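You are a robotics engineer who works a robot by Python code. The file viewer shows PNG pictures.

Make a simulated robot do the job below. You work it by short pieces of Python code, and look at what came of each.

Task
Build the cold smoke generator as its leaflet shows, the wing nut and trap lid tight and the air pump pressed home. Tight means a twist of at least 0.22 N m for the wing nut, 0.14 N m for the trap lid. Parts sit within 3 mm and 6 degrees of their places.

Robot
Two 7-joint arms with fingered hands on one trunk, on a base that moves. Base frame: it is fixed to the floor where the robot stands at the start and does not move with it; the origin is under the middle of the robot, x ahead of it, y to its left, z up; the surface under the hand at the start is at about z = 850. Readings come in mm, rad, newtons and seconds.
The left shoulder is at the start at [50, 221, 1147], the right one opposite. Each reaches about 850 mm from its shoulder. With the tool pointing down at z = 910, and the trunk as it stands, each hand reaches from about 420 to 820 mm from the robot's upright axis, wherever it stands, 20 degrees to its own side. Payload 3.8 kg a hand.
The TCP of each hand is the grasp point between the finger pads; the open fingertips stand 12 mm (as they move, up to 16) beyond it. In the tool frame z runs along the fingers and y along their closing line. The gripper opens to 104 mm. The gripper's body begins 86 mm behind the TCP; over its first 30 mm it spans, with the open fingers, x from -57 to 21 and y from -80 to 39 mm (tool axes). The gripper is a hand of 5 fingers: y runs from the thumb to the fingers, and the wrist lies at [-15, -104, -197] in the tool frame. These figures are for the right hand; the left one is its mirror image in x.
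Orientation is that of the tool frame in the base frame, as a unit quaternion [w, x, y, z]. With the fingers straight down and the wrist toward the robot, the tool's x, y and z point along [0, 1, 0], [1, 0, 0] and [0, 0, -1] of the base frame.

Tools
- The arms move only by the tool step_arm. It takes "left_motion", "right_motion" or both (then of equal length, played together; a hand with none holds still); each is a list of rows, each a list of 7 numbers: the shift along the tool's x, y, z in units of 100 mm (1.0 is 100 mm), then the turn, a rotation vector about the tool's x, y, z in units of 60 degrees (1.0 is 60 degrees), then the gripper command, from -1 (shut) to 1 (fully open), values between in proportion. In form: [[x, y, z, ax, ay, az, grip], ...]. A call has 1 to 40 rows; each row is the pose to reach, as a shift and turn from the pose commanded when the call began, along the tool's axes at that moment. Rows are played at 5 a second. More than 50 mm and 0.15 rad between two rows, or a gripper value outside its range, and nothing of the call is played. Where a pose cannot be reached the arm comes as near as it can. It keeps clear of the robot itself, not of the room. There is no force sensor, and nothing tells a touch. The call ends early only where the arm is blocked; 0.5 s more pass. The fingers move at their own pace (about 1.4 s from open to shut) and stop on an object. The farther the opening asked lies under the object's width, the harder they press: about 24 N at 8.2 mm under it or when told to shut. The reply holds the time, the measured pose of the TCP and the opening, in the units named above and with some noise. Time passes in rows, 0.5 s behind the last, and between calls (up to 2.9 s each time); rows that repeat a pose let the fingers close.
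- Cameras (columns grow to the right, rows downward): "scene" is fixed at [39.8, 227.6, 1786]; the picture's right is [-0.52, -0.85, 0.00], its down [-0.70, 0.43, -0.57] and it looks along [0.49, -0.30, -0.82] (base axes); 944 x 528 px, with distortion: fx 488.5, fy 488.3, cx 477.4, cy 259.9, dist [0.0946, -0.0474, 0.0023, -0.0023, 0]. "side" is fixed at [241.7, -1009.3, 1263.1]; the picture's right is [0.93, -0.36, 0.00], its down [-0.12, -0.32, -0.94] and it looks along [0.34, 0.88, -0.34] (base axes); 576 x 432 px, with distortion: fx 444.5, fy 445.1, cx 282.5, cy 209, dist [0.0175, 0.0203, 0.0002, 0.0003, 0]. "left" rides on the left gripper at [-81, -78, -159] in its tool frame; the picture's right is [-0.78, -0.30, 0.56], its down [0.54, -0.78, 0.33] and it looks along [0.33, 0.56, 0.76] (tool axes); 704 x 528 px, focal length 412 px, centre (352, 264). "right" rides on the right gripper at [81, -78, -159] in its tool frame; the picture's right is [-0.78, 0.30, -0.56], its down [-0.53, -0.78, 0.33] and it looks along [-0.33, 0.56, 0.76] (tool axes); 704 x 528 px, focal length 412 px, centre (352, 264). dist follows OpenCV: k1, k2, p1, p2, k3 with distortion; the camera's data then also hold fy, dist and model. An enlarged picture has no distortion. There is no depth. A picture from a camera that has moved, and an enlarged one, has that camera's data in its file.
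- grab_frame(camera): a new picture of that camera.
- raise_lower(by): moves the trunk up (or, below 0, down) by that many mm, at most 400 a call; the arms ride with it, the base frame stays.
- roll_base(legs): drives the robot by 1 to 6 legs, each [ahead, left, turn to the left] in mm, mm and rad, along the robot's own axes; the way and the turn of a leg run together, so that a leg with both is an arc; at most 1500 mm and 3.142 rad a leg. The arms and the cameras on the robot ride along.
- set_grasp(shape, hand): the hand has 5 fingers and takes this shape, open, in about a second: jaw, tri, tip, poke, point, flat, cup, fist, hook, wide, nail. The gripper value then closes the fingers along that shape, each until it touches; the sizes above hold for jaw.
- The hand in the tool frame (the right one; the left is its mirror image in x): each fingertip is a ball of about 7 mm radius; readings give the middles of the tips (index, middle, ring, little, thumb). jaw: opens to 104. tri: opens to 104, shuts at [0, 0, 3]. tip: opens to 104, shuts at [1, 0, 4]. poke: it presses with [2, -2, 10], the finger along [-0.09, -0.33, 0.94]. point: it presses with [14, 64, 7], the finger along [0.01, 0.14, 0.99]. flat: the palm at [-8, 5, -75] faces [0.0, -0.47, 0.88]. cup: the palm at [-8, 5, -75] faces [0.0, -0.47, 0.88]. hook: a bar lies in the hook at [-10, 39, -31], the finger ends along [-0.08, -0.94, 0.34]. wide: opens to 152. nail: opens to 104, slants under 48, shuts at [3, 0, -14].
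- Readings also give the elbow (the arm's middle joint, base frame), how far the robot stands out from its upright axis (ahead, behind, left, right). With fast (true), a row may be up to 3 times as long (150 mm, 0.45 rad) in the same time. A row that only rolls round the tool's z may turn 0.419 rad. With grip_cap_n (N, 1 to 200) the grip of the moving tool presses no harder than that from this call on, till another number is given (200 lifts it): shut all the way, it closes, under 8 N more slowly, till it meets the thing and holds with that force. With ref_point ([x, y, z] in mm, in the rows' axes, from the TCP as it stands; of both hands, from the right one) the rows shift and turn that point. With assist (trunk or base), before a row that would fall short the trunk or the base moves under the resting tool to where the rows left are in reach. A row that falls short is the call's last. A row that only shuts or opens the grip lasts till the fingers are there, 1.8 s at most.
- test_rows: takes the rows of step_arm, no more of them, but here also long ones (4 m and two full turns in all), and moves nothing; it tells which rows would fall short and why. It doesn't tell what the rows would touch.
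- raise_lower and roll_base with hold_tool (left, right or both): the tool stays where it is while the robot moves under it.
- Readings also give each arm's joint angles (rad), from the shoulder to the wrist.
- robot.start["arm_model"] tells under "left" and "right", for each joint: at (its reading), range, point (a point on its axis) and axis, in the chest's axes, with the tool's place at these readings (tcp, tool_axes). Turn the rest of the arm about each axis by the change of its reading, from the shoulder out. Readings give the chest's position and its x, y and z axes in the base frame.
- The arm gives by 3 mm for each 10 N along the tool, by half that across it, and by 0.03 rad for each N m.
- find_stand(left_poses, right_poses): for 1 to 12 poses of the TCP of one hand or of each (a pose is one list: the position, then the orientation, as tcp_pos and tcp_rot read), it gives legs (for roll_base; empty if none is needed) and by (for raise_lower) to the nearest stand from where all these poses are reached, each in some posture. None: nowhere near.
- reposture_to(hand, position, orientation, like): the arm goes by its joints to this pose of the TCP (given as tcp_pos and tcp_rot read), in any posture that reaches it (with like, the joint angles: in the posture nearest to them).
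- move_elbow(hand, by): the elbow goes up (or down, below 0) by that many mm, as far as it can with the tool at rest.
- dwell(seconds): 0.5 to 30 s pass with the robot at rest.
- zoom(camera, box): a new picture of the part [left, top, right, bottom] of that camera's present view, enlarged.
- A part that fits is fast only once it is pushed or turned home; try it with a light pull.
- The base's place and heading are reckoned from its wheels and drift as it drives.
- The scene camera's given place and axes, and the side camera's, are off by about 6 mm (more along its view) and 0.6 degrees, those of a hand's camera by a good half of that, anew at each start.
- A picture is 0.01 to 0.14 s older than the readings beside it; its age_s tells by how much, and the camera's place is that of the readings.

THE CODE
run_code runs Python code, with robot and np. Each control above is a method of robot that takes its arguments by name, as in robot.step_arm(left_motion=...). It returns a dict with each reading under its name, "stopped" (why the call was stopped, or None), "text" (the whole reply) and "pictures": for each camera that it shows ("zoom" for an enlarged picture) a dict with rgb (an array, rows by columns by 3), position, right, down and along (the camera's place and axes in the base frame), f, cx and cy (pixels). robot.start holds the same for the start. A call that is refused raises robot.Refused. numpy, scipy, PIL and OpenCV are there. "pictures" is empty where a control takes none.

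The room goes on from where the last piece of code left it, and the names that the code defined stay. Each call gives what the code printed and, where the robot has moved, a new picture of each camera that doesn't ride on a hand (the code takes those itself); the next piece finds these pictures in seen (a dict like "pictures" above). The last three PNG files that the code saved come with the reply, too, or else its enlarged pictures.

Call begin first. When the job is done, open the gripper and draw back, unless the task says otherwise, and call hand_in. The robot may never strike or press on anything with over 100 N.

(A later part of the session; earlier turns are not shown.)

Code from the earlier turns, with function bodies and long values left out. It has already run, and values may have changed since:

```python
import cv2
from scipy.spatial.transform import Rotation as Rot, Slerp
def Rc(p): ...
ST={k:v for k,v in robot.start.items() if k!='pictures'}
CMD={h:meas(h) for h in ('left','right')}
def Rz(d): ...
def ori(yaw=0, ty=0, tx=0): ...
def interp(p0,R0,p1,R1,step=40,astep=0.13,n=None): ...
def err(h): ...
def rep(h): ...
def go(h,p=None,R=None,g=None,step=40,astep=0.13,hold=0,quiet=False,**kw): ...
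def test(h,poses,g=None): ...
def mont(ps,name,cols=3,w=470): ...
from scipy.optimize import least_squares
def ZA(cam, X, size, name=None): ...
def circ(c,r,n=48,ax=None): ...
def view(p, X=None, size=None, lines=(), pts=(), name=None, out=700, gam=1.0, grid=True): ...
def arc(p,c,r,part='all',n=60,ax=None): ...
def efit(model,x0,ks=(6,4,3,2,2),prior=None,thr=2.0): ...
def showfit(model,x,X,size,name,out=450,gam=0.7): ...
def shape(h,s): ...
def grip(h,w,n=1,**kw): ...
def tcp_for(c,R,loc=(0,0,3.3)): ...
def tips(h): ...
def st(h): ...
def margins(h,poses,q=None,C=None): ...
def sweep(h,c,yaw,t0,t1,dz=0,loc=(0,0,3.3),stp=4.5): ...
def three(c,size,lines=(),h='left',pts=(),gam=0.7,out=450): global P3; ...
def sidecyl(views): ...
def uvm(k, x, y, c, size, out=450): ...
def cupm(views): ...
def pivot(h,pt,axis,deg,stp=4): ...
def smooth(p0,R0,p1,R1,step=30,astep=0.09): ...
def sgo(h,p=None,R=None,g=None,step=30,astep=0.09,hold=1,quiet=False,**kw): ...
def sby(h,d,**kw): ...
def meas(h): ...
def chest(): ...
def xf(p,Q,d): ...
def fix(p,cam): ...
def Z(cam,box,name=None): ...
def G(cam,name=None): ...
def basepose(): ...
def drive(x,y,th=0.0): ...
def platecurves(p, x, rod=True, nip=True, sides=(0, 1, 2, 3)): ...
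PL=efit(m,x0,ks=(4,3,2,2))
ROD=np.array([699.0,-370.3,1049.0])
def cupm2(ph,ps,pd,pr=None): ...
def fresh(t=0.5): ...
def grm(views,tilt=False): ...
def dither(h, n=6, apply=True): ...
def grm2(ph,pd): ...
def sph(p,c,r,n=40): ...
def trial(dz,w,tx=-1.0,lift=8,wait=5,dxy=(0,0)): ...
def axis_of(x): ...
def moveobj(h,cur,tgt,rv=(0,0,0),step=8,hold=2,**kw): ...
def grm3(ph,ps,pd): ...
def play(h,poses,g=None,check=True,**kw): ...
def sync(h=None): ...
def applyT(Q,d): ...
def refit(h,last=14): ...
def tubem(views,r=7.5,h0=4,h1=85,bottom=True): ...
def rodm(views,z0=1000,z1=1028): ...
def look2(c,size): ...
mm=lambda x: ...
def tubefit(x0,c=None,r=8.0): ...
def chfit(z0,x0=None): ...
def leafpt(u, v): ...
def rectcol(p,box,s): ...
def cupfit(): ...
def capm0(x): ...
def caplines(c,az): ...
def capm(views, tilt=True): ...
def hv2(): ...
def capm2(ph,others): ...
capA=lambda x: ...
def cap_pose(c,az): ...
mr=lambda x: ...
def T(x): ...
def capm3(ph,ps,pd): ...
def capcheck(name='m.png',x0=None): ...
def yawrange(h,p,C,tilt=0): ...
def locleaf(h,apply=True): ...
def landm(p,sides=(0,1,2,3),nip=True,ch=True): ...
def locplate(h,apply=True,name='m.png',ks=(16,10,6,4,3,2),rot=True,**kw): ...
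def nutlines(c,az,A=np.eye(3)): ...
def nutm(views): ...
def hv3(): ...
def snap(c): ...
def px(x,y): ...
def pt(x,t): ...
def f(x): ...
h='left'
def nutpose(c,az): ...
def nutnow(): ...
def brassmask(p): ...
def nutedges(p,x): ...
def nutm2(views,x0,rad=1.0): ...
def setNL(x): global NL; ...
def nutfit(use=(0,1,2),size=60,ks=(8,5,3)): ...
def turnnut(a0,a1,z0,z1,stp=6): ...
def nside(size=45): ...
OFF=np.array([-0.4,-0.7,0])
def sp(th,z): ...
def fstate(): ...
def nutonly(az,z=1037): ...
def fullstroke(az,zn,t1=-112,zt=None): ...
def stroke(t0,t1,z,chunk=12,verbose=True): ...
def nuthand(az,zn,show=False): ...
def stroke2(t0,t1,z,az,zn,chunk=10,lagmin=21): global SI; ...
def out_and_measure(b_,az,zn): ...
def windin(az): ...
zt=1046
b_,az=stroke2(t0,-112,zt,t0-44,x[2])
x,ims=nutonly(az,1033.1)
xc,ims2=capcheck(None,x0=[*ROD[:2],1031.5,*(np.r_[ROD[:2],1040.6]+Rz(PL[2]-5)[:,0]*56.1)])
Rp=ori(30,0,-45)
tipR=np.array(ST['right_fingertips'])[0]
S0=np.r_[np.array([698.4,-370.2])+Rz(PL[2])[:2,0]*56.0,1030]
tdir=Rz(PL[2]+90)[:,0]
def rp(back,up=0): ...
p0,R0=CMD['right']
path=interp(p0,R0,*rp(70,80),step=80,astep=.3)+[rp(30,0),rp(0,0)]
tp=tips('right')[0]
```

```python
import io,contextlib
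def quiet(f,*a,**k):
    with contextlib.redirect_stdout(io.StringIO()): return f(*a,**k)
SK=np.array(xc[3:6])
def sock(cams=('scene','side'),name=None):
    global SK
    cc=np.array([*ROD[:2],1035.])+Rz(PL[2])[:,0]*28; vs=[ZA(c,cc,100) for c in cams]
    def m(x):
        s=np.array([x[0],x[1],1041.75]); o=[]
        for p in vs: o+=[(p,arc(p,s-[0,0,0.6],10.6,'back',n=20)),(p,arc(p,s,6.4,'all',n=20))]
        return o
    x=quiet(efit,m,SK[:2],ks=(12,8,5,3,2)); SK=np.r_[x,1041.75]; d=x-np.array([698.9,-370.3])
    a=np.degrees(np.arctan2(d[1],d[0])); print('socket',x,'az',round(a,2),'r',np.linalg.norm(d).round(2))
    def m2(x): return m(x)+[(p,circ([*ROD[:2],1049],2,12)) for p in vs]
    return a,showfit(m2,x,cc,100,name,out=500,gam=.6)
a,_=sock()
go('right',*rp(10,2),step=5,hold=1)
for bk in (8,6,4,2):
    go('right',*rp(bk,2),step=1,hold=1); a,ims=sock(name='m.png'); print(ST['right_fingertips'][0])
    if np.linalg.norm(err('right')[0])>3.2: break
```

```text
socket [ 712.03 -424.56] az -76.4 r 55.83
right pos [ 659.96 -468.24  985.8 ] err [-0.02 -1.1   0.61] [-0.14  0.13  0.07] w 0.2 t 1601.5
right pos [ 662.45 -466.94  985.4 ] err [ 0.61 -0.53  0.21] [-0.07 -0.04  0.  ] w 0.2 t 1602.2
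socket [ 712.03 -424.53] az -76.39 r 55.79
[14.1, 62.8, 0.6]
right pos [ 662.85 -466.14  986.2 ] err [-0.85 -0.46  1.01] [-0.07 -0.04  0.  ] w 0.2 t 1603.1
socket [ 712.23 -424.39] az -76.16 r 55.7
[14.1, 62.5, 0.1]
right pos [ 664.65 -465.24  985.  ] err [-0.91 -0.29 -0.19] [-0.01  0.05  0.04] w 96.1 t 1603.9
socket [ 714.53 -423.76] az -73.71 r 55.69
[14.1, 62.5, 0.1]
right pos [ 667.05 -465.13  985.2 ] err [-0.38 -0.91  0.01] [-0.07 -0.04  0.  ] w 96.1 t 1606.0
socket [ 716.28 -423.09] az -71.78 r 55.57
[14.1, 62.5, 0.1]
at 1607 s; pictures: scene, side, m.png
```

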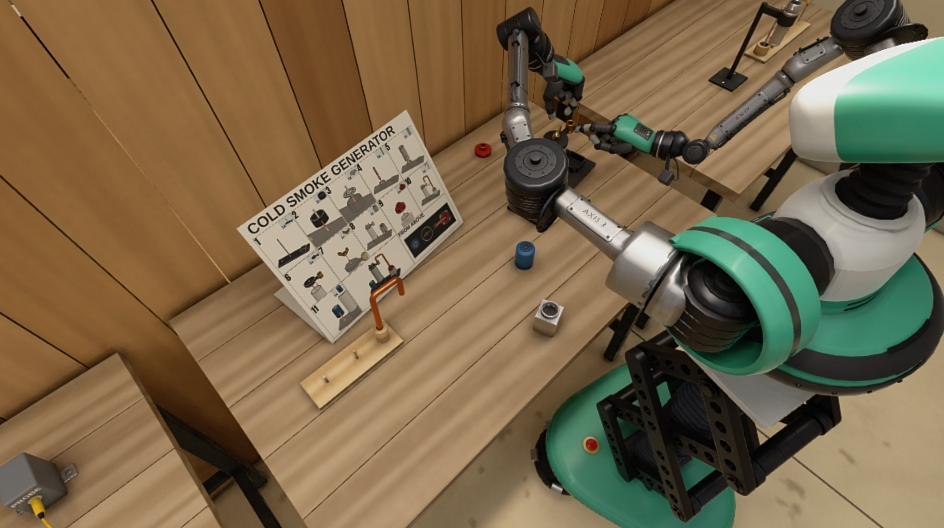

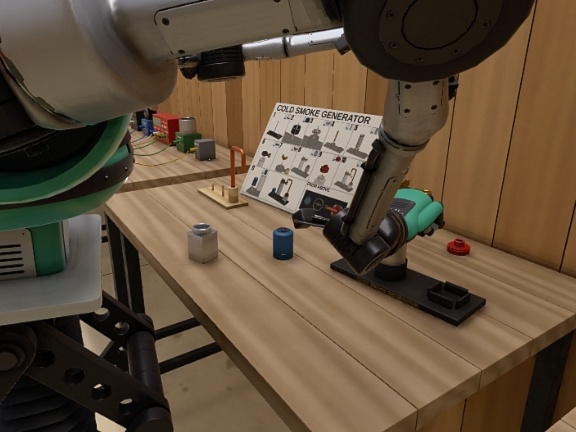

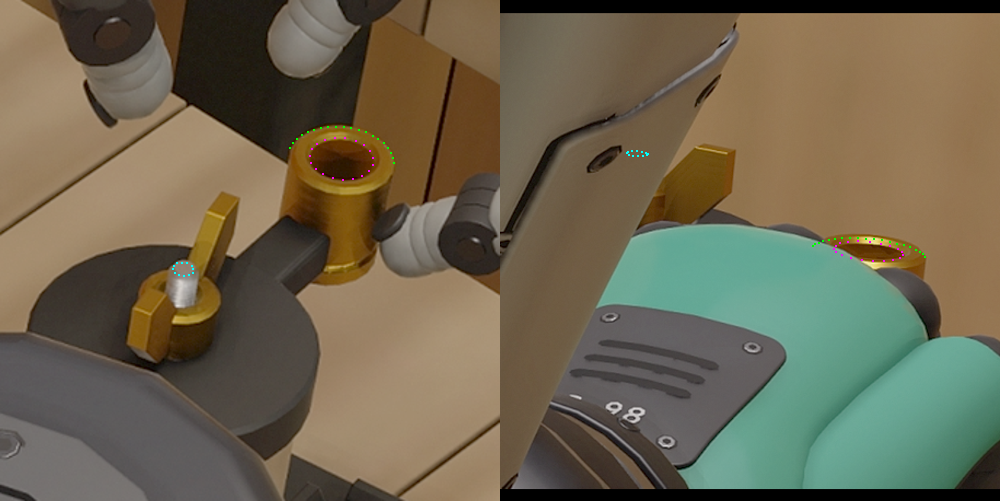

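```python
for bk in (0.3,-1.2):
    go('right',*rp(bk,2),step=1,hold=1); a,ims=sock(('scene',),name='m.png')
c=np.array([*ROD[:2],1033.2]); V=[ZA('scene',c+[0,0,5],70)]; x0=np.r_[699.1,-370.45,1033.2,0,0,-62]
x=efit(nutm2(V,x0,2),x0,ks=(10,7,5,3),prior=[.2,.2,.2,.3,.3,20]); az=x[5]
t0=az+44
print(test(h,[sp(-60,1100),sp(t0,1080),sp(t0,1046),sp(-60,1046),sp(-90,1046),sp(-112,1046)]))
```

```text
right pos [ 669.95 -464.03  986.4 ] err [ 0.94 -0.43  1.21] [-0.07 -0.04  0.  ] w 96.1 t 1609.1
socket [ 717.37 -422.52] az -70.52 r 55.39
right pos [ 670.25 -464.43  988.  ] err [-0.16 -1.37  2.81] [-0.07 -0.04  0.  ] w 96.1 t 1610.6
socket [ 718.86 -421.99] az -68.88 r 55.41
fit [ 699.07 -370.46 1033.19   -0.08   -0.17  -61.2 ] med res 0.24 n 110
every row is in reach
left fingertips at the last pose, as now bent (base frame): [[693.0, -387.0, 1046.0], [708.0, -369.0, 1097.0], [724.0, -373.0, 1105.0], [736.0, -376.0, 1112.0], [707.0, -354.0, 1047.0]]
at 1611 s; pictures: scene, side, m.png
```

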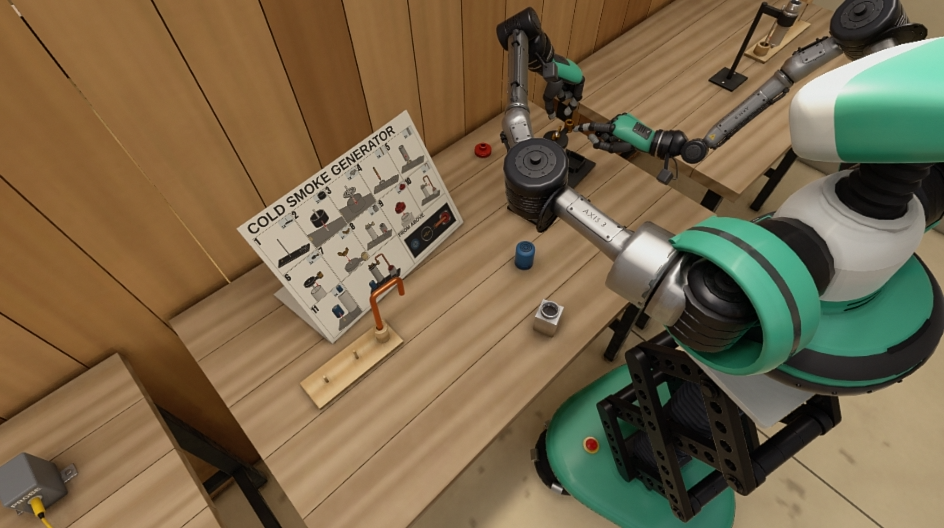

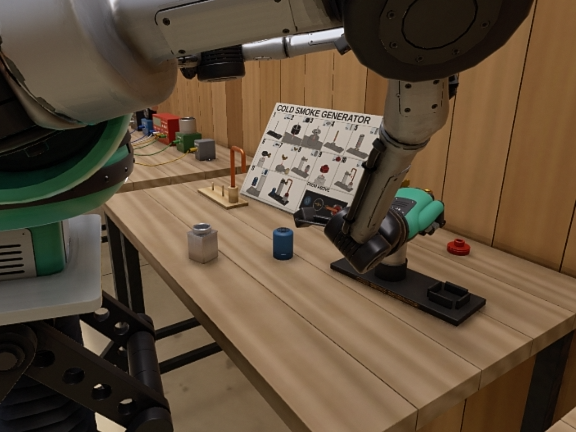

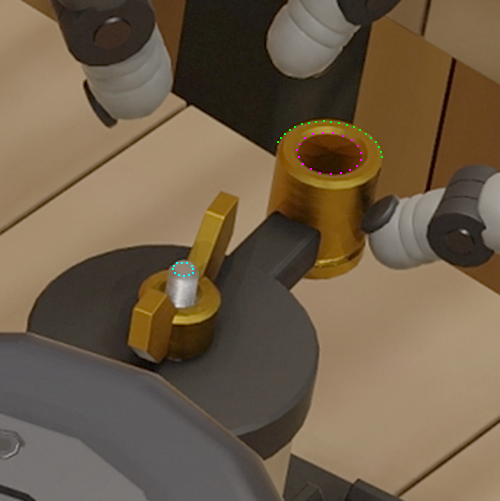

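```python
def stroke3(t0,t1,z,az,zn,chunk=8,lagmin=15,lag0=22):
    global SI
    SI=[]; n=int(np.ceil(abs(t1-t0)/chunk-1e-6)); a=t0; lag=lag0
    for b in np.linspace(t0,t1,n+1)[1:]:
        ok=play(h,[sp((a+b)/2,z),sp(b,z)],check=False); f=fstate()
        xx,im=nuthand(min(az,b-lag),zn); SI.append(im); az=xx[5]; a=b; lag=min(lag0,b-az)
        print(round(b,1),'az',round(az,1),'lag',round(b-az,1),np.round(f,1))
        if not ok or b-az<lagmin or f[0]>28 or abs(f[1])>4 or abs(f[4])>4 or abs(f[12])>0.8 or np.hypot(f[7],f[8])>3.2: print('stop'); break
    mont(SI[-8:],'m2.png',4,400)
    return b,az
assert go(h,*sp(t0,1080),astep=.12,hold=1); assert go(h,*sp(t0,zt),step=8,hold=1); rep('right')
b_,az=stroke3(t0,-80,zt,az,1033.15); rep('right')
a,ims=sock(('scene',),name='m.png')
```

```text
left pos [ 699.88 -370.31 1084.  ] err [0.66 0.89 0.25] [-0.16  0.02 -0.16] w 20.3 t 1614.4
left pos [ 698.38 -370.61 1049.6 ] err [-0.84  0.58 -0.15] [-0.25 -0.04 -0.32] w 20.3 t 1615.8
right pos [ 670.65 -464.53  986.7 ] err [ 0.24 -1.47  1.51] [-0.23  0.11 -0.14] w 0.1 t 1615.8
-25.1 az -61.5 lag 36.4 [ 20.   -0.3  17.3   4.7   0.5 -18.9   3.    1.    2.3   0.4   0.    0.   -0.5]
-32.9 az -61.5 lag 28.6 [ 20.8  -0.3  17.3   4.7  -0.8 -18.8   3.8   0.5   1.3  -0.1  -0.1  -0.1  -0.2]
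-40.8 az -61.9 lag 21.1 [ 22.4  -0.3  17.3   4.7  -1.7 -19.9   2.9   0.7   1.6   1.1  -0.1  -0.2  -0.2]
-48.6 az -66.4 lag 17.8 [ 22.7  -0.5  19.    4.5  -2.3 -19.7   3.1   0.3   2.    1.2   0.1  -0.1   0.1]
-56.5 az -77.6 lag 21.1 [ 24.1  -0.5  19.    4.5   1.4 -20.5   3.4  -0.2   0.7  -0.1  -0.2  -0.1  -0.1]
-64.3 az -85.5 lag 21.2 [ 20.4  -0.5  19.    4.5   0.  -19.    3.2  -0.1   1.    0.3  -0.4   0.3   0.2]
-72.2 az -93.5 lag 21.3 [ 26.1   0.3  18.2   4.1  -0.1 -19.7   2.9   0.1   0.7  -0.6  -0.1   0.1   0. ]
-80.0 az -104.2 lag 24.2 [ 20.6  -1.5  16.1   4.2  -0.1 -18.8   3.6   2.5   3.    3.3  -0.2  -0.4   0.1]
stop
right pos [ 670.15 -465.23  988.4 ] err [-0.26 -2.17  3.21] [ 0.   -0.13  0.11] w 95.8 t 1623.3
socket [ 717.98 -422.21] az -69.82 r 55.31
at 1623 s; pictures: scene, side, m2.png, m.png
```

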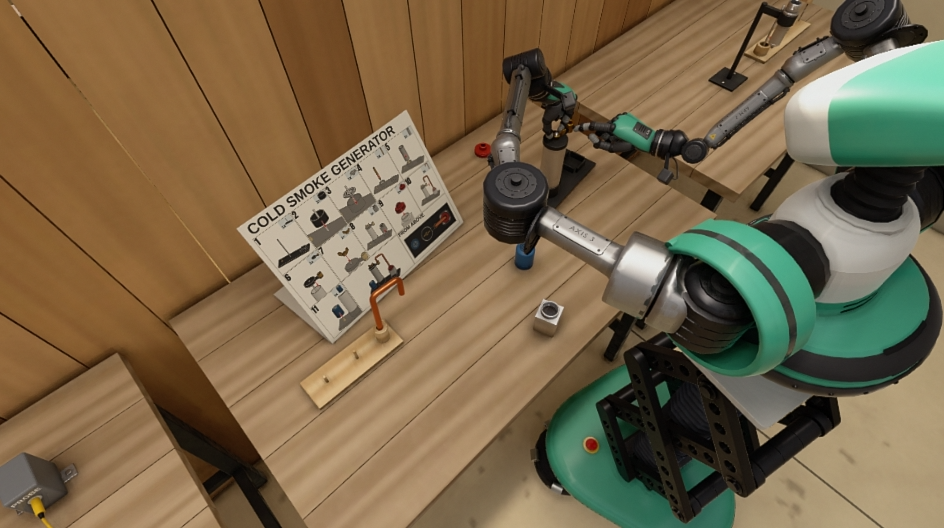

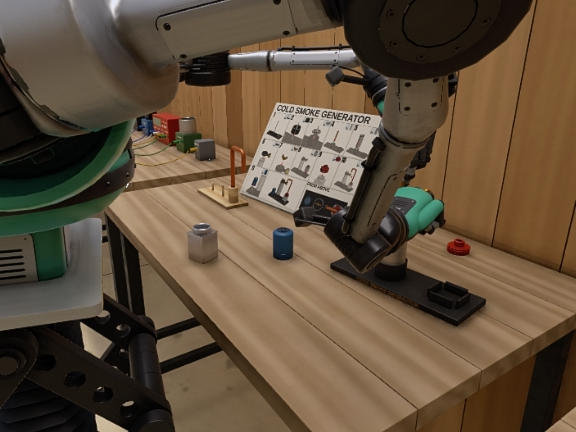

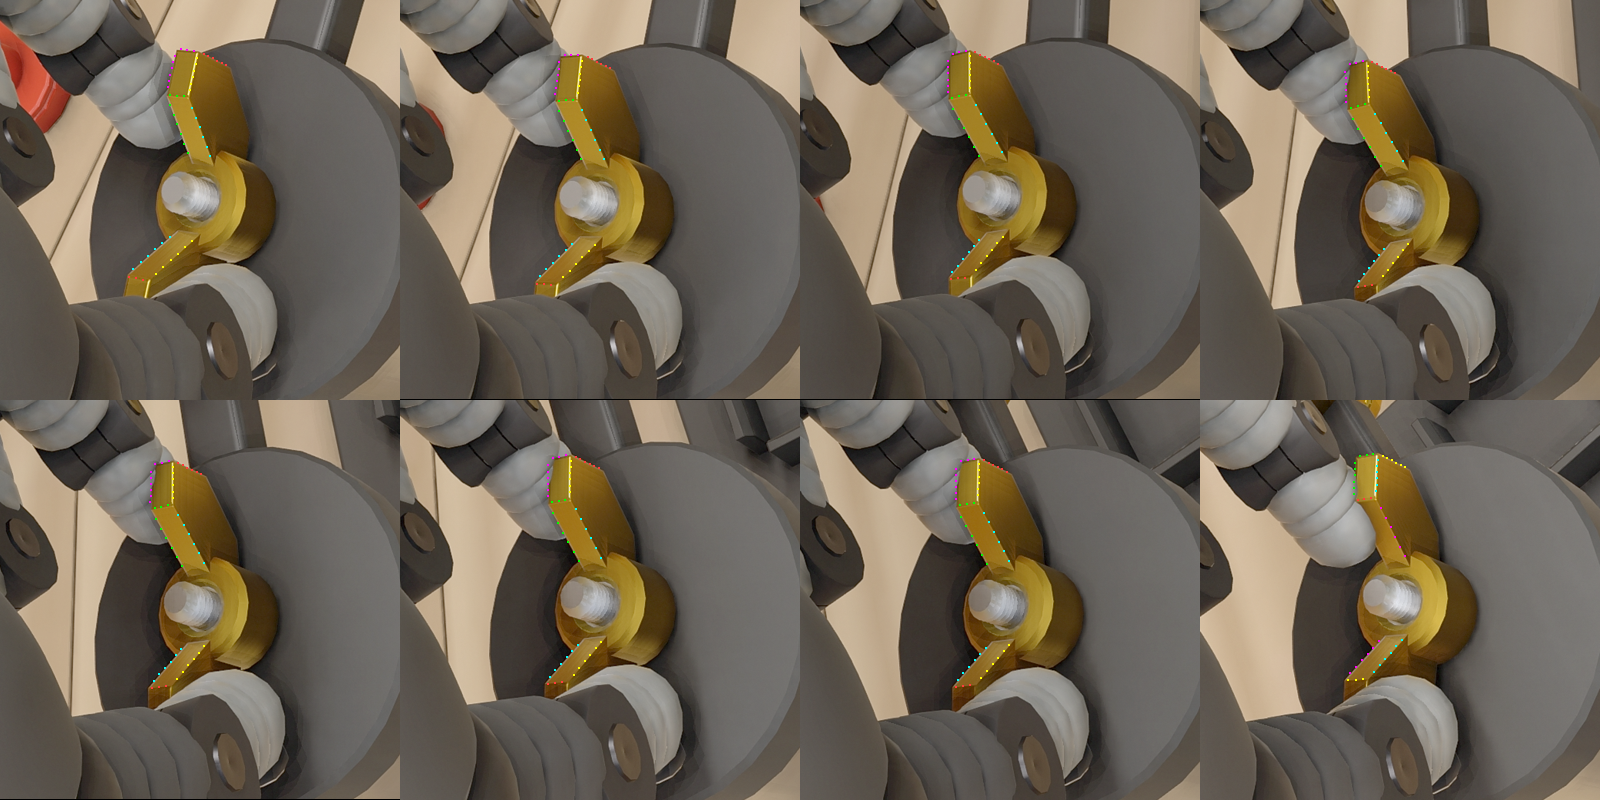

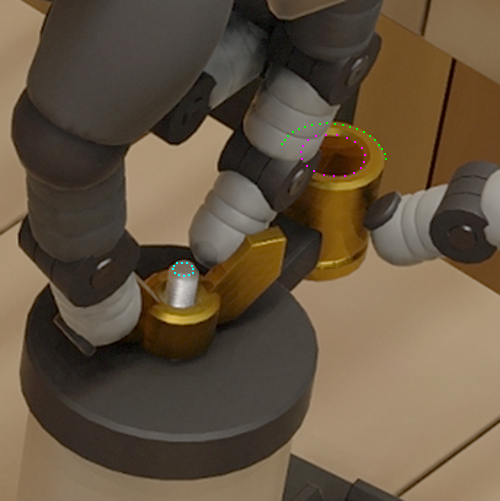

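```python
fresh(1.0); rep('left'); rep('right'); print(ST['left_fingertips'], chest() if 'chest' in globals() else '')
pA=G('left'); view(pA,name='m.png',out=1000)
```

```text
left pos [ 700.48 -370.51 1049.4 ] err [ 1.76  1.13 -0.35] [-0.22 -0.13 -0.08] w 20.6 t 1624.3
right pos [ 669.85 -464.33  987.3 ] err [-0.56 -1.27  2.11] [ 0.06 -0.04  0.15] w 95.8 t 1624.3
[[0.0, 18.6, 4.7], [7.8, -3.7, -47.0], [23.7, -7.7, -54.8], [36.3, -7.5, -61.9], [-2.2, -20.1, 3.2]] (array([ 123.71, -405.56, 1243.1 ]), array([[ 1.  , -0.01,  0.05],
       [ 0.01,  1.  ,  0.  ],
       [-0.05, -0.  ,  1.  ]]))
at 1624 s; pictures: scene, side, m.png
```

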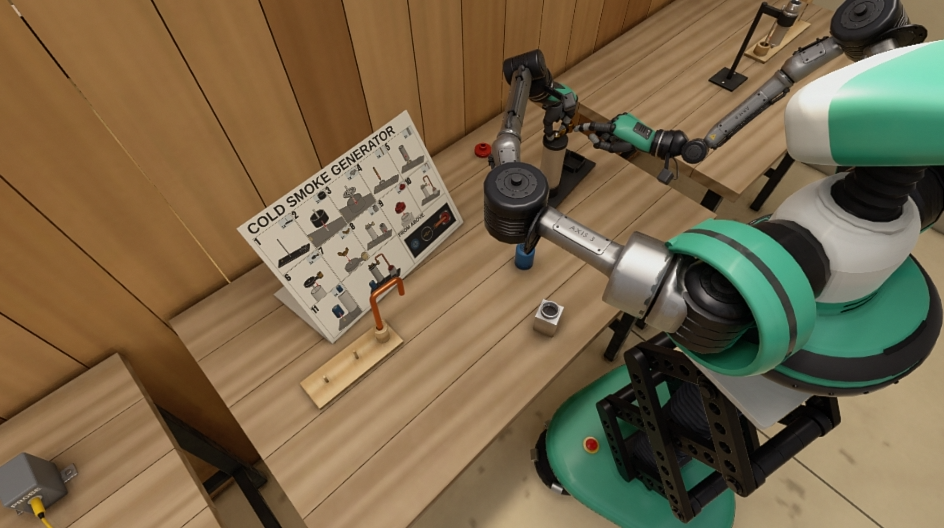

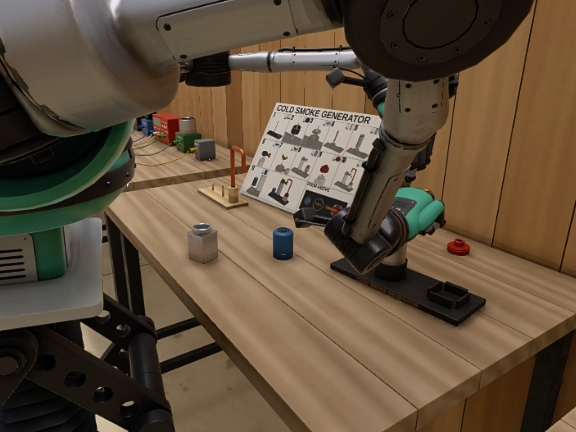

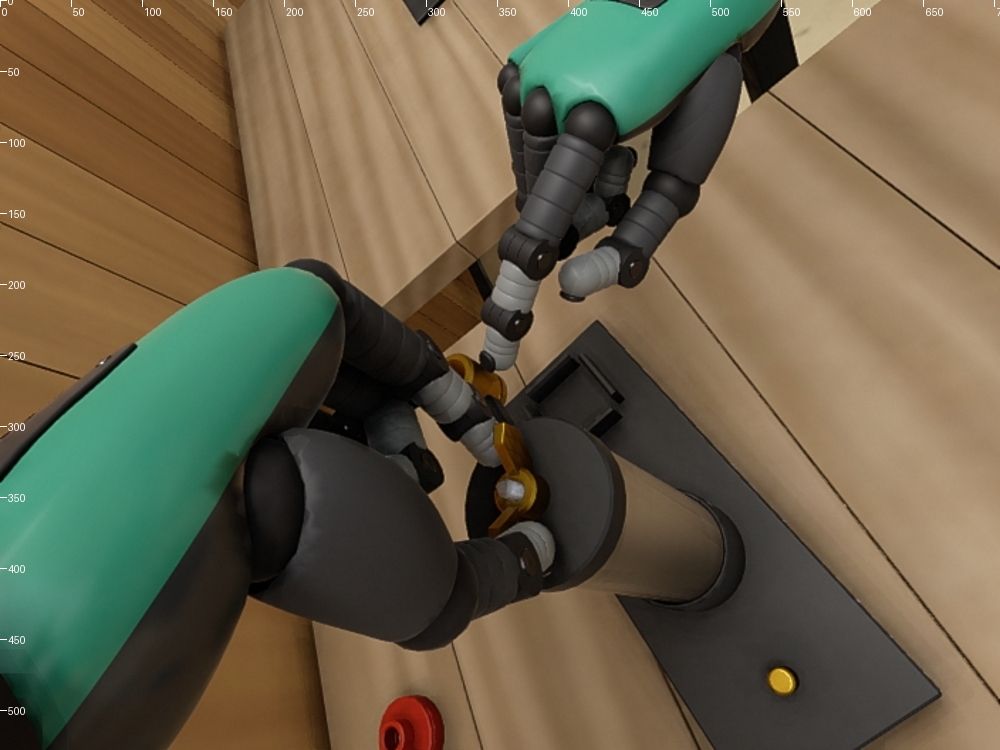

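```python
def woodmask(rgb):
    hsv=cv2.cvtColor(cv2.GaussianBlur(rgb,(0,0),2),cv2.COLOR_RGB2HSV)
    m=((hsv[...,0]>8)&(hsv[...,0]<22)&(hsv[...,1]>60)&(hsv[...,2]>55)).astype(np.uint8)
    m=cv2.morphologyEx(m,cv2.MORPH_CLOSE,np.ones((7,7),np.uint8)); return cv2.erode(m,np.ones((13,13),np.uint8))>0
def dpose(pa,pb,excl=None):
    # small motion of camera a relative to camera b, from the background
    def prep(p):
        g=np.log(cv2.cvtColor(p['rgb'],cv2.COLOR_RGB2GRAY).astype(np.float32)+10); return cv2.GaussianBlur(g,(0,0),1.2)-cv2.GaussianBlur(g,(0,0),5)
    A,B=prep(pa),prep(pb); M=woodmask(pa['rgb'])&woodmask(pb['rgb']); M[:10]=M[-10:]=False; M[:,:10]=M[:,-10:]=False
    if excl is not None: M[excl[1]:excl[3],excl[0]:excl[2]]=False
    gy,gx=np.gradient(B); M&=np.hypot(gx,gy)>np.percentile(np.hypot(gx,gy)[M],70)
    v,u=np.nonzero(M); R=Rc(pb); d=np.c_[(u-pb['cx'])/pb['f'],(v-pb['cy'])/pb['f'],np.ones(len(u))]@R.T
    o=np.array(pb['position']); t=np.where(d[:,2]<-.05,(850-o[2])/np.minimum(d[:,2],-.05),1e4); t=np.minimum(t,np.where(d[:,0]>.05,(1010-o[0])/np.maximum(d[:,0],.05),1e4)); t=np.clip(t,150,1500)
    X=d*t[:,None]; b=B[v,u]; from scipy.ndimage import map_coordinates
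    def f(x):
        Q=Rot.from_rotvec(np.radians(x[:3])).as_matrix(); c=(X-x[3:])@Q@R
        return map_coordinates(A,[pb['f']*c[:,1]/c[:,2]+pb['cy'],pb['f']*c[:,0]/c[:,2]+pb['cx']],order=1,mode='nearest')-b
    s=least_squares(f,np.zeros(6),loss='soft_l1',f_scale=0.01,diff_step=None,x_scale=[.1,.1,.1,1,1,1],jac=lambda x:np.array([(f(x+e)-f(x-e))/(2*e.sum()) for e in np.diag([.03,.03,.03,.2,.2,.2])]).T)
    return s.x
EX=(300,240,420,420)
pA2=G('left'); print('repeat',dpose(pA,pA2,EX))
go(h,*sp(-66,1044),quiet=True); grip(h,48,2); go(h,*sp(-66,1046),quiet=True); go(h,*sp(-80,1046),astep=.07,hold=2); pB=G('left')
print('loaded-unloaded',dpose(pA2,pB,EX))
go(h,*sp(-66,1046),quiet=True); go(h,*sp(-80,1046),astep=.07,hold=2); pB2=G('left'); print('unloaded repeat',dpose(pB2,pB,EX))
xx,im=nuthand(-104,1033.1); print(xx); im.save('m.png')
```

```text
repeat [-0.   -0.   -0.   -0.    0.01 -0.01]
left w 45.3 [[-0.2, 30.9, 4.4], [8.9, -4.3, -47.2], [23.7, -7.7, -54.8], [36.3, -7.5, -61.9], [-0.4, -31.9, 2.9]]
left pos [ 698.88 -370.81 1049.8 ] err [0.16 0.83 0.05] [-0.1  -0.12 -0.2 ] w 45.3 t 1628.3
loaded-unloaded [-0.06 -0.1   0.07  0.8   0.59  0.54]
left pos [ 699.98 -369.41 1050.1 ] err [1.26 2.23 0.35] [-0.11 -0.01 -0.31] w 45.6 t 1630.6
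unloaded repeat [ 0.04  0.03 -0.16  0.64  0.32  1.06]
[ 697.58 -369.15 1035.61   -0.02   -0.64 -102.1 ]
at 1631 s; pictures: scene, side, m.png
```

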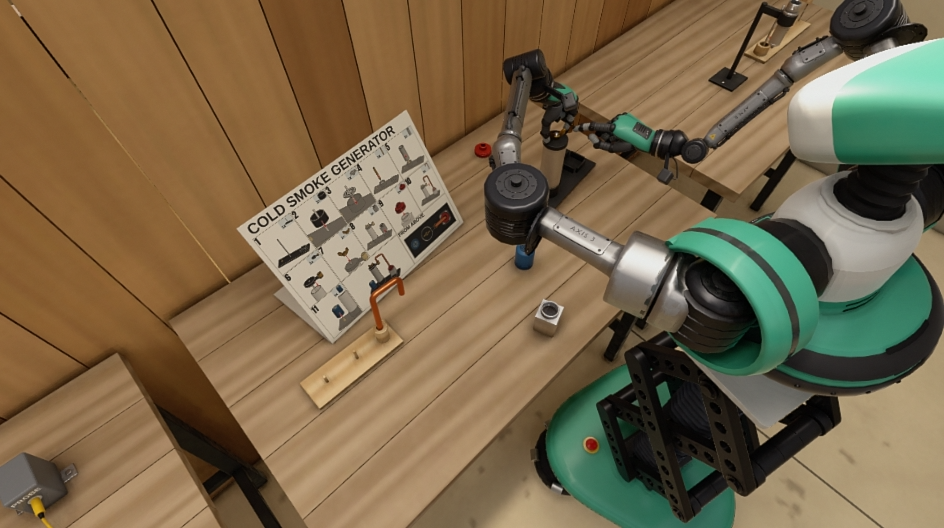

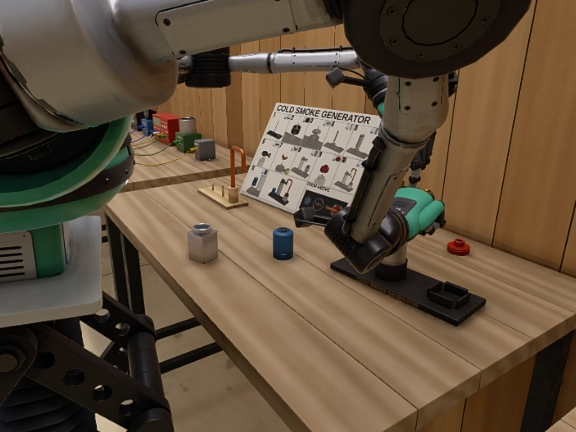

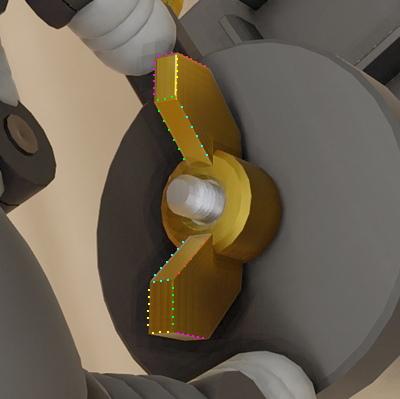

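```python
grip(h,60,2); fresh(); pC=G('left'); print('grip only',dpose(pC,pB2,(250,200,460,480)))
go(h,*sp(-58,1044.5),quiet=True); grip(h,22,2); zt=1044.5
b_,az=stroke3(-58,-112,zt,-102,1033.05,lagmin=13); rep('right')
fresh(1.0); pA=G('left'); grip(h,56,2); fresh(); pB=G('left'); print('loaded-unloaded',dpose(pA,pB,(250,200,460,480)))
a,ims=sock(('scene',),name='m.png')
```

```text
left w 59.5 [[0.6, 37.0, 3.8], [8.9, -4.3, -47.2], [23.7, -7.7, -54.8], [36.3, -7.5, -61.9], [-0.4, -38.5, 3.0]]
grip only [ 0.03 -0.    0.06  0.11 -0.26 -0.42]
left w 21.8 [[0.1, 17.8, 3.8], [8.9, -4.3, -47.2], [25.5, -6.6, -54.9], [36.3, -7.5, -61.9], [0.4, -18.4, 3.7]]
-65.7 az -101.6 lag 35.9 [ 22.    0.1  17.8   3.8   0.4 -18.4   3.7   1.1   0.9   1.3  -0.2  -0.3  -0.1]
-73.4 az -101.6 lag 28.1 [ 22.3   0.1  17.8   3.8  -0.7 -19.9   3.1   0.7   0.8   0.3  -0.1  -0.   -0.4]
-81.1 az -102.4 lag 21.2 [ 22.6   0.1  17.8   3.8  -1.2 -19.8   3.5   2.7   2.5   2.1   0.   -0.5  -0.1]
stop
right pos [ 670.15 -464.13  987.2 ] err [-0.26 -1.07  2.01] [-0.07 -0.04  0.  ] w 96.0 t 1637.4
left w 54.8 [[-0.1, 34.6, 4.2], [8.9, -4.3, -47.2], [25.5, -6.6, -54.9], [36.3, -7.5, -61.9], [0.4, -35.5, 3.2]]
loaded-unloaded [ 0.08 -0.17  0.26  0.99  0.19  1.3 ]
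socket [ 718.34 -421.06] az -69.05 r 54.36
at 1640 s; pictures: scene, side, m2.png, m.png
```

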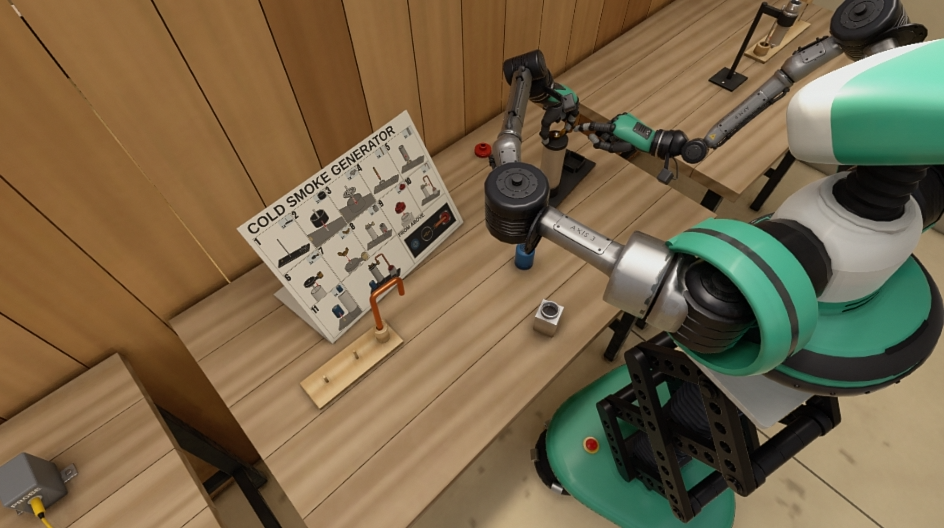

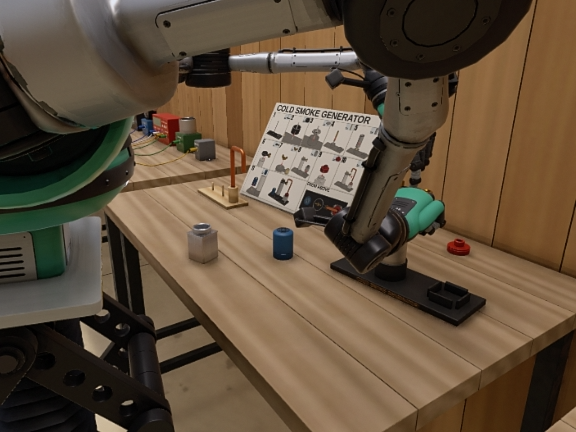

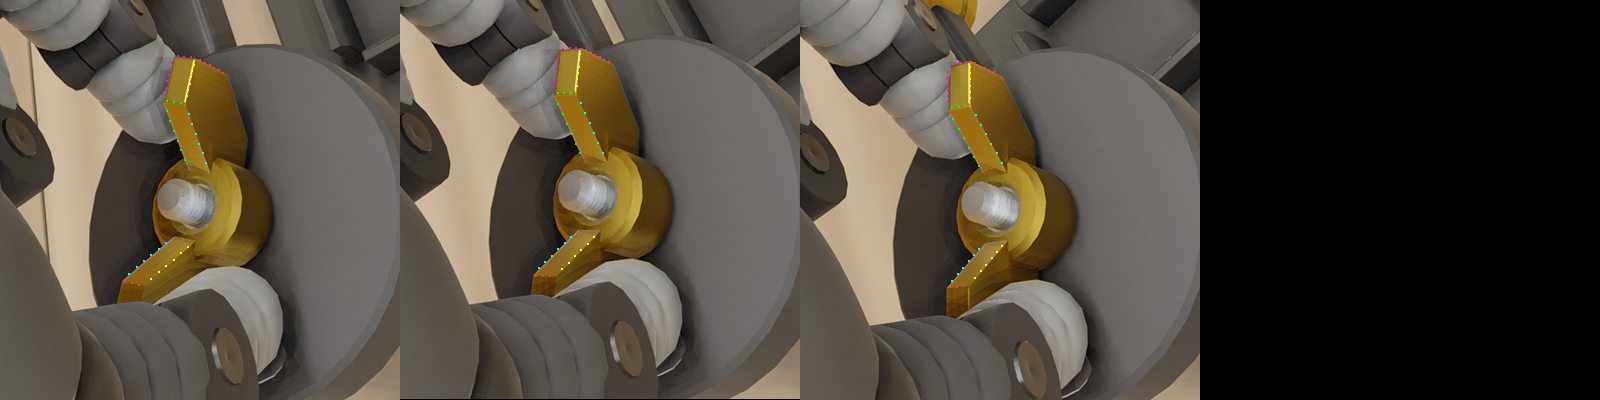

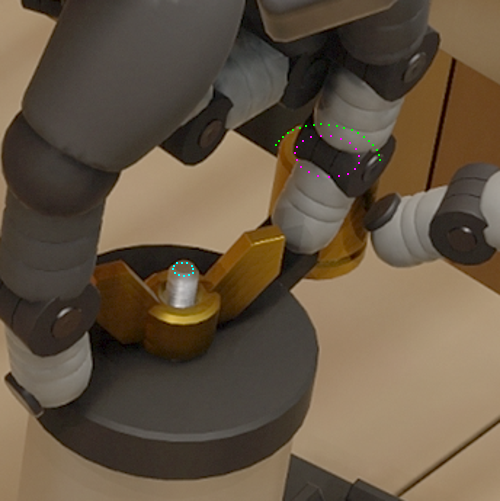

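```python
def sp(th,z,dx=1.5): 
    R=ori(th); return tcp_for(np.array([ROD[0],ROD[1],z])+OFF,R,(-dx,-0.65,3.75)),R
def wrench(pA,pB,hh='left',ex=(250,200,460,480)):
    d=dpose(pA,pB,ex); r=np.array(pB['position'])-meas(hh)[0]; t=d[3:]-np.cross(np.radians(d[:3]),r); R=meas(hh)[1]; tl=R.T@t
    print('torque Nm (world)',(np.radians(d[:3])/0.03).round(2),'force N (tool)',(tl*[6.67,6.67,3.33]).round(1)); return d
def stroke3(t0,t1,z,az,zn,chunk=8,lagmin=15,lag0=22):
    global SI
    SI=[]; n=int(np.ceil(abs(t1-t0)/chunk-1e-6)); a=t0; lag=lag0
    for b in np.linspace(t0,t1,n+1)[1:]:
        ok=play(h,[sp((a+b)/2,z),sp(b,z),sp(b,z)],check=False); f=fstate()
        xx,im=nuthand(min(az,b-lag+chunk/2),zn); SI.append(im); az=xx[5]; a=b; lag=min(lag0,b-az)
        print(round(b,1),'az',round(az,1),'lag',round(b-az,1),np.round(f,1))
        if not ok or b-az<lagmin or f[0]>29 or abs(f[1])>5 or abs(f[4])>5 or abs(f[12])>0.8 or np.hypot(f[7]-1,f[8]-1)>3.5: print('stop'); break
    mont(SI[-8:],'m2.png',4,400)
    return b,az
go(h,*sp(-62,1044.5),quiet=True); grip(h,22,2); go(h,*sp(-72,zt),quiet=True)
b_,az=stroke3(-72,-112,zt,-102,1033.05,chunk=5,lagmin=14); rep('right')
fresh(1.0); pA=G('left'); grip(h,56,2); fresh(); pB=G('left'); wrench(pA,pB)
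a,ims=sock(('scene',),name='m.png')
```

```text
left w 22.8 [[0.2, 17.8, 3.8], [8.9, -4.3, -47.2], [25.5, -6.6, -54.9], [36.3, -7.5, -61.9], [-1.0, -19.3, 2.6]]
-77.0 az -102.1 lag 25.1 [ 23.2  -1.2  17.9   4.8  -2.3 -19.3   2.4   0.6   0.7   0.8   0.1  -0.1  -0.1]
-82.0 az -102.3 lag 20.3 [ 23.3  -1.2  17.9   4.8  -2.3 -21.    2.3   2.3   3.4   1.7  -0.    0.1  -0.3]
-87.0 az -102.5 lag 15.5 [ 23.7  -0.5  18.1   4.4  -1.1 -22.9   3.9   2.4   2.6   2.5  -0.3  -0.1   0.1]
-92.0 az -104.5 lag 12.5 [ 24.   -0.5  18.1   4.4  -4.8 -20.1   3.    2.8   0.7   1.6  -0.1  -0.3   0.4]
stop
right pos [ 669.95 -464.73  987.7 ] err [-0.46 -1.67  2.51] [ 0.17 -0.35  0.07] w 0.0 t 1647.0
left w 55.9 [[0.3, 34.2, 4.0], [8.9, -4.3, -47.2], [25.5, -6.6, -54.9], [36.3, -7.5, -61.9], [0.4, -35.6, 3.5]]
torque Nm (world) [ 0.07 -0.13  0.39] force N (tool) [14.9 -7.5 -6.1]
socket [ 718.72 -422.08] az -69.05 r 55.44
at 1650 s; pictures: scene, side, m2.png, m.png
```

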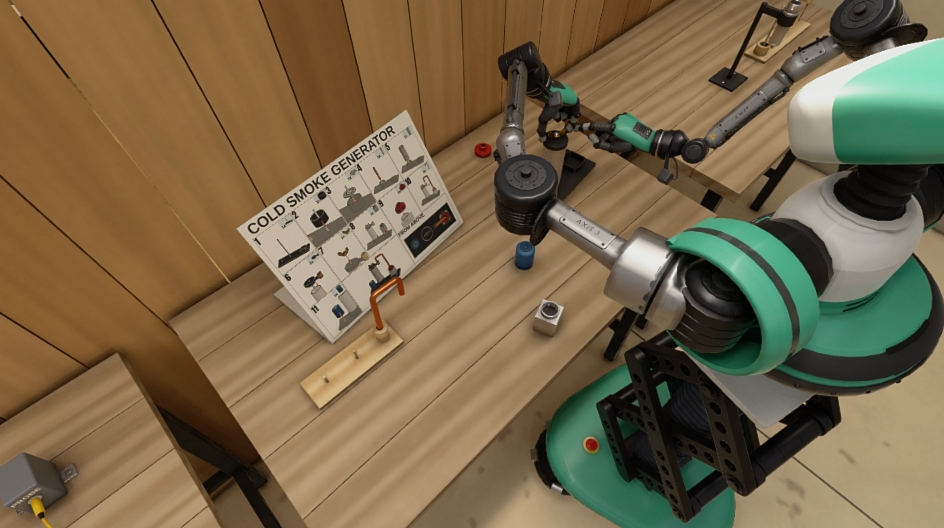

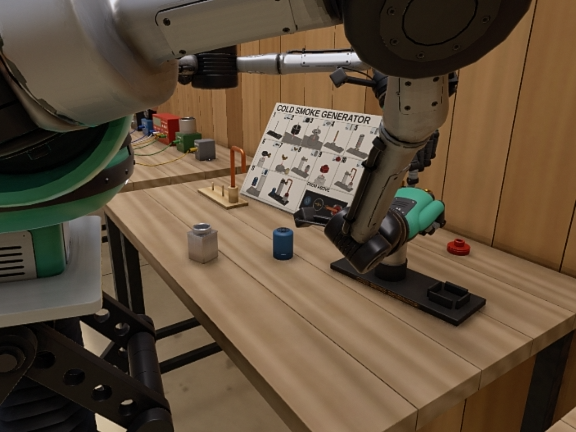

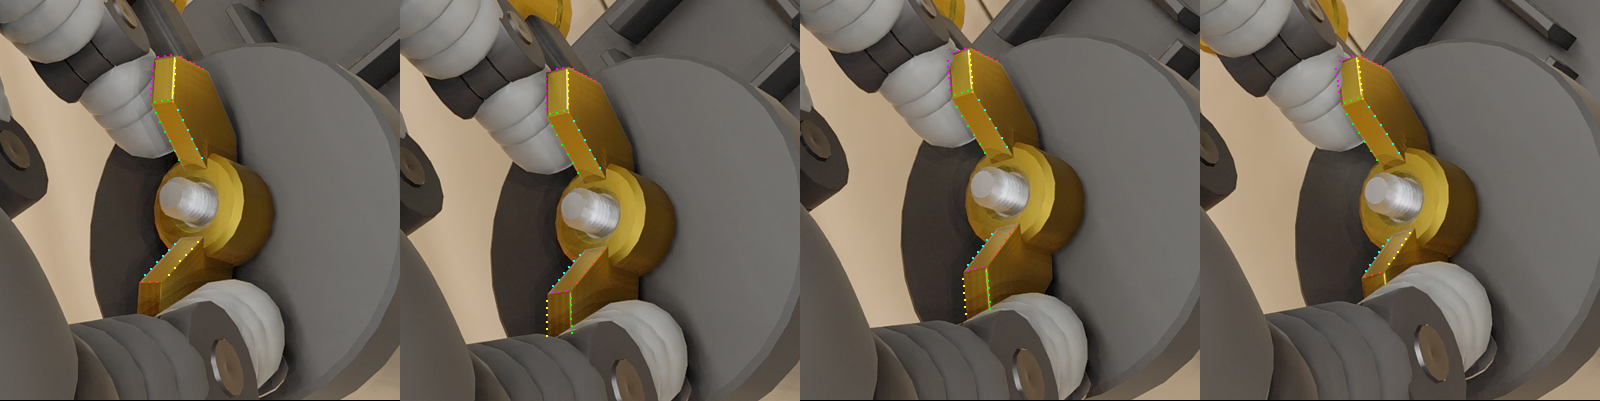

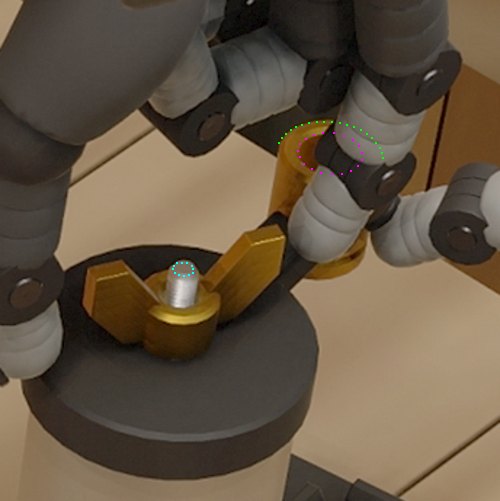

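```python
def nutscene(az):
    c=np.array([*ROD[:2],1033.1]); V=[ZA('scene',c+[0,0,5],70)]; x0=np.r_[699.1,-370.45,1033.1,0,0,az]
    x=quiet(efit,nutm2(V,x0,2),x0,ks=(10,7,5,3),prior=[.3,.3,.5,.3,.3,20]); x=quiet(efit,nutm2(V,x,.6),x,ks=(4,3,2),prior=[.3,.3,.5,.3,.3,20]); print('nut',x); return x
xs=nutscene(-104.5); az=xs[5]
go(h,*sp(az+42,zt),quiet=True); grip(h,23,2); go(h,*sp(az+28,zt),quiet=True)
go(h,*sp(az+11,zt),astep=.04,hold=3); print(np.round(fstate(),1))
fresh(2.0); pA=G('left'); fresh(1.0); pA2=G('left'); print(np.round(fstate(),1)); xs=nutscene(az)
grip(h,56,2); fresh(); pB=G('left'); wrench(pA,pB); wrench(pA2,pB)
xs=nutscene(az)
mont([view(q,[*ROD[:2],1043],70,out=500,gam=.6) for q in (pA,pA2,pB)],'m.png',3,500)
```

```text
nut [ 698.88 -370.76 1033.31   -0.81   -0.04 -102.6 ]
left w 22.0 [[0.1, 18.2, 3.8], [8.1, -3.8, -47.3], [25.5, -6.6, -54.9], [36.6, -8.1, -62.2], [0.0, -19.0, 2.6]]
left pos [ 700.98 -368.81 1049.7 ] err [0.9  2.89 1.45] [-0.12 -0.11 -0.3 ] w 24.2 t 1656.3
[ 24.2   0.3  19.4   4.5   0.3 -22.    2.4   0.9   2.9   1.4  -0.1  -0.1  -0.3]
[ 20.9   0.5  17.6   4.6  -1.2 -19.    2.8   2.7   4.3   0.6  -0.   -0.2  -0.2]
nut [ 698.41 -370.91 1033.32    0.04    0.06  -99.81]
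left w 59.1 [[1.0, 35.5, 3.9], [9.1, -4.2, -46.6], [25.5, -6.6, -54.9], [36.4, -8.5, -62.3], [0.1, -35.6, 2.5]]
torque Nm (world) [ 0.04 -0.07  0.01] force N (tool) [  9.9 -11.3   0.5]
torque Nm (world) [ 0.07 -0.12  0.08] force N (tool) [ 15.6 -16.   -0.4]
nut [ 698.91 -370.77 1033.35   -1.17   -0.02 -101.68]
at 1661 s; pictures: scene, side, m.png
```

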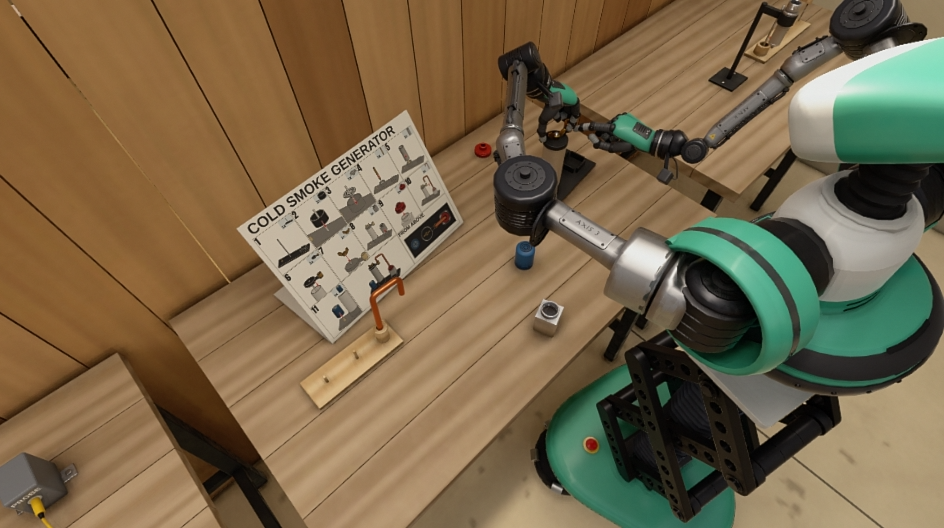

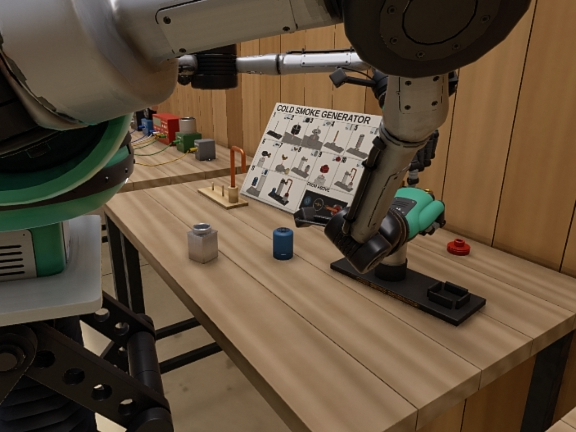

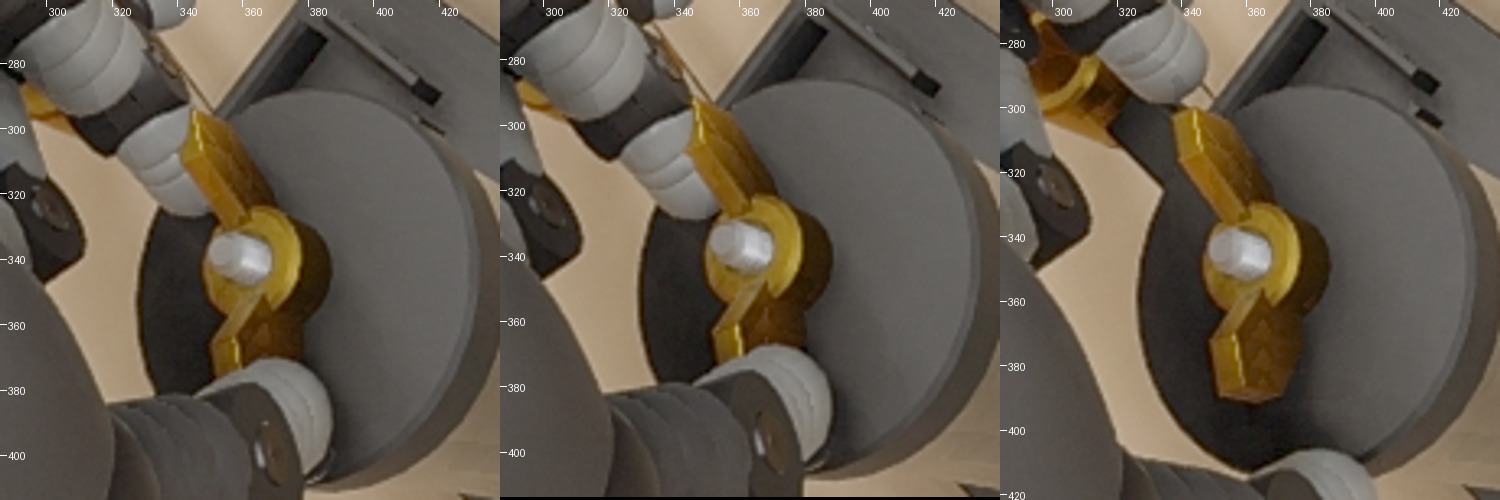

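```python
def sp(th,z,loc=(0,-2.0)): 
    R=ori(th); return tcp_for(np.array([ROD[0],ROD[1],z])+OFF,R,(loc[0],loc[1],3.75)),R
az=-102; zt=1041.5
go(h,*sp(az+40,1044.5),quiet=True); grip(h,28,2); go(h,*sp(az+40,zt),step=2,hold=1)
p0=G('left'); i0=hv3()
grip(h,8,3); fresh(1.0); rep(h); print(ST['left_fingertips']); p1=G('left'); i1=hv3(); wrench(p1,p0)
q=ZA('scene',[*ROD[:2],1040],70)
mont([i0,i1,view(q,[*ROD[:2],1040],70,out=500,gam=.6)],'m.png',3,560)
```

```text
left w 25.9 [[0.7, 21.7, 4.4], [9.1, -4.2, -46.6], [25.5, -6.6, -54.9], [36.4, -8.5, -62.3], [0.2, -22.0, 2.7]]
left pos [ 699.68 -371.31 1046.2 ] err [0.14 1.46 0.95] [ 0.31  0.19 -0.3 ] w 26.5 t 1664.8
left w 12.0 [[0.1, 11.3, 4.2], [8.9, -3.3, -55.9], [25.2, -6.2, -63.0], [35.7, -7.2, -68.7], [-0.6, -14.6, 3.8]]
left pos [ 699.98 -371.31 1046.3 ] err [0.44 1.46 1.05] [ 0.31  0.19 -0.3 ] w 10.8 t 1667.5
[[0.1, 11.3, 4.2], [9.0, -2.0, -58.3], [26.2, -4.1, -65.0], [37.1, -5.9, -69.5], [-0.6, -14.6, 3.8]]
torque Nm (world) [-0.02 -0.02 -0.  ] force N (tool) [-1.5  2.   0.2]
at 1668 s; pictures: scene, side, m.png
```

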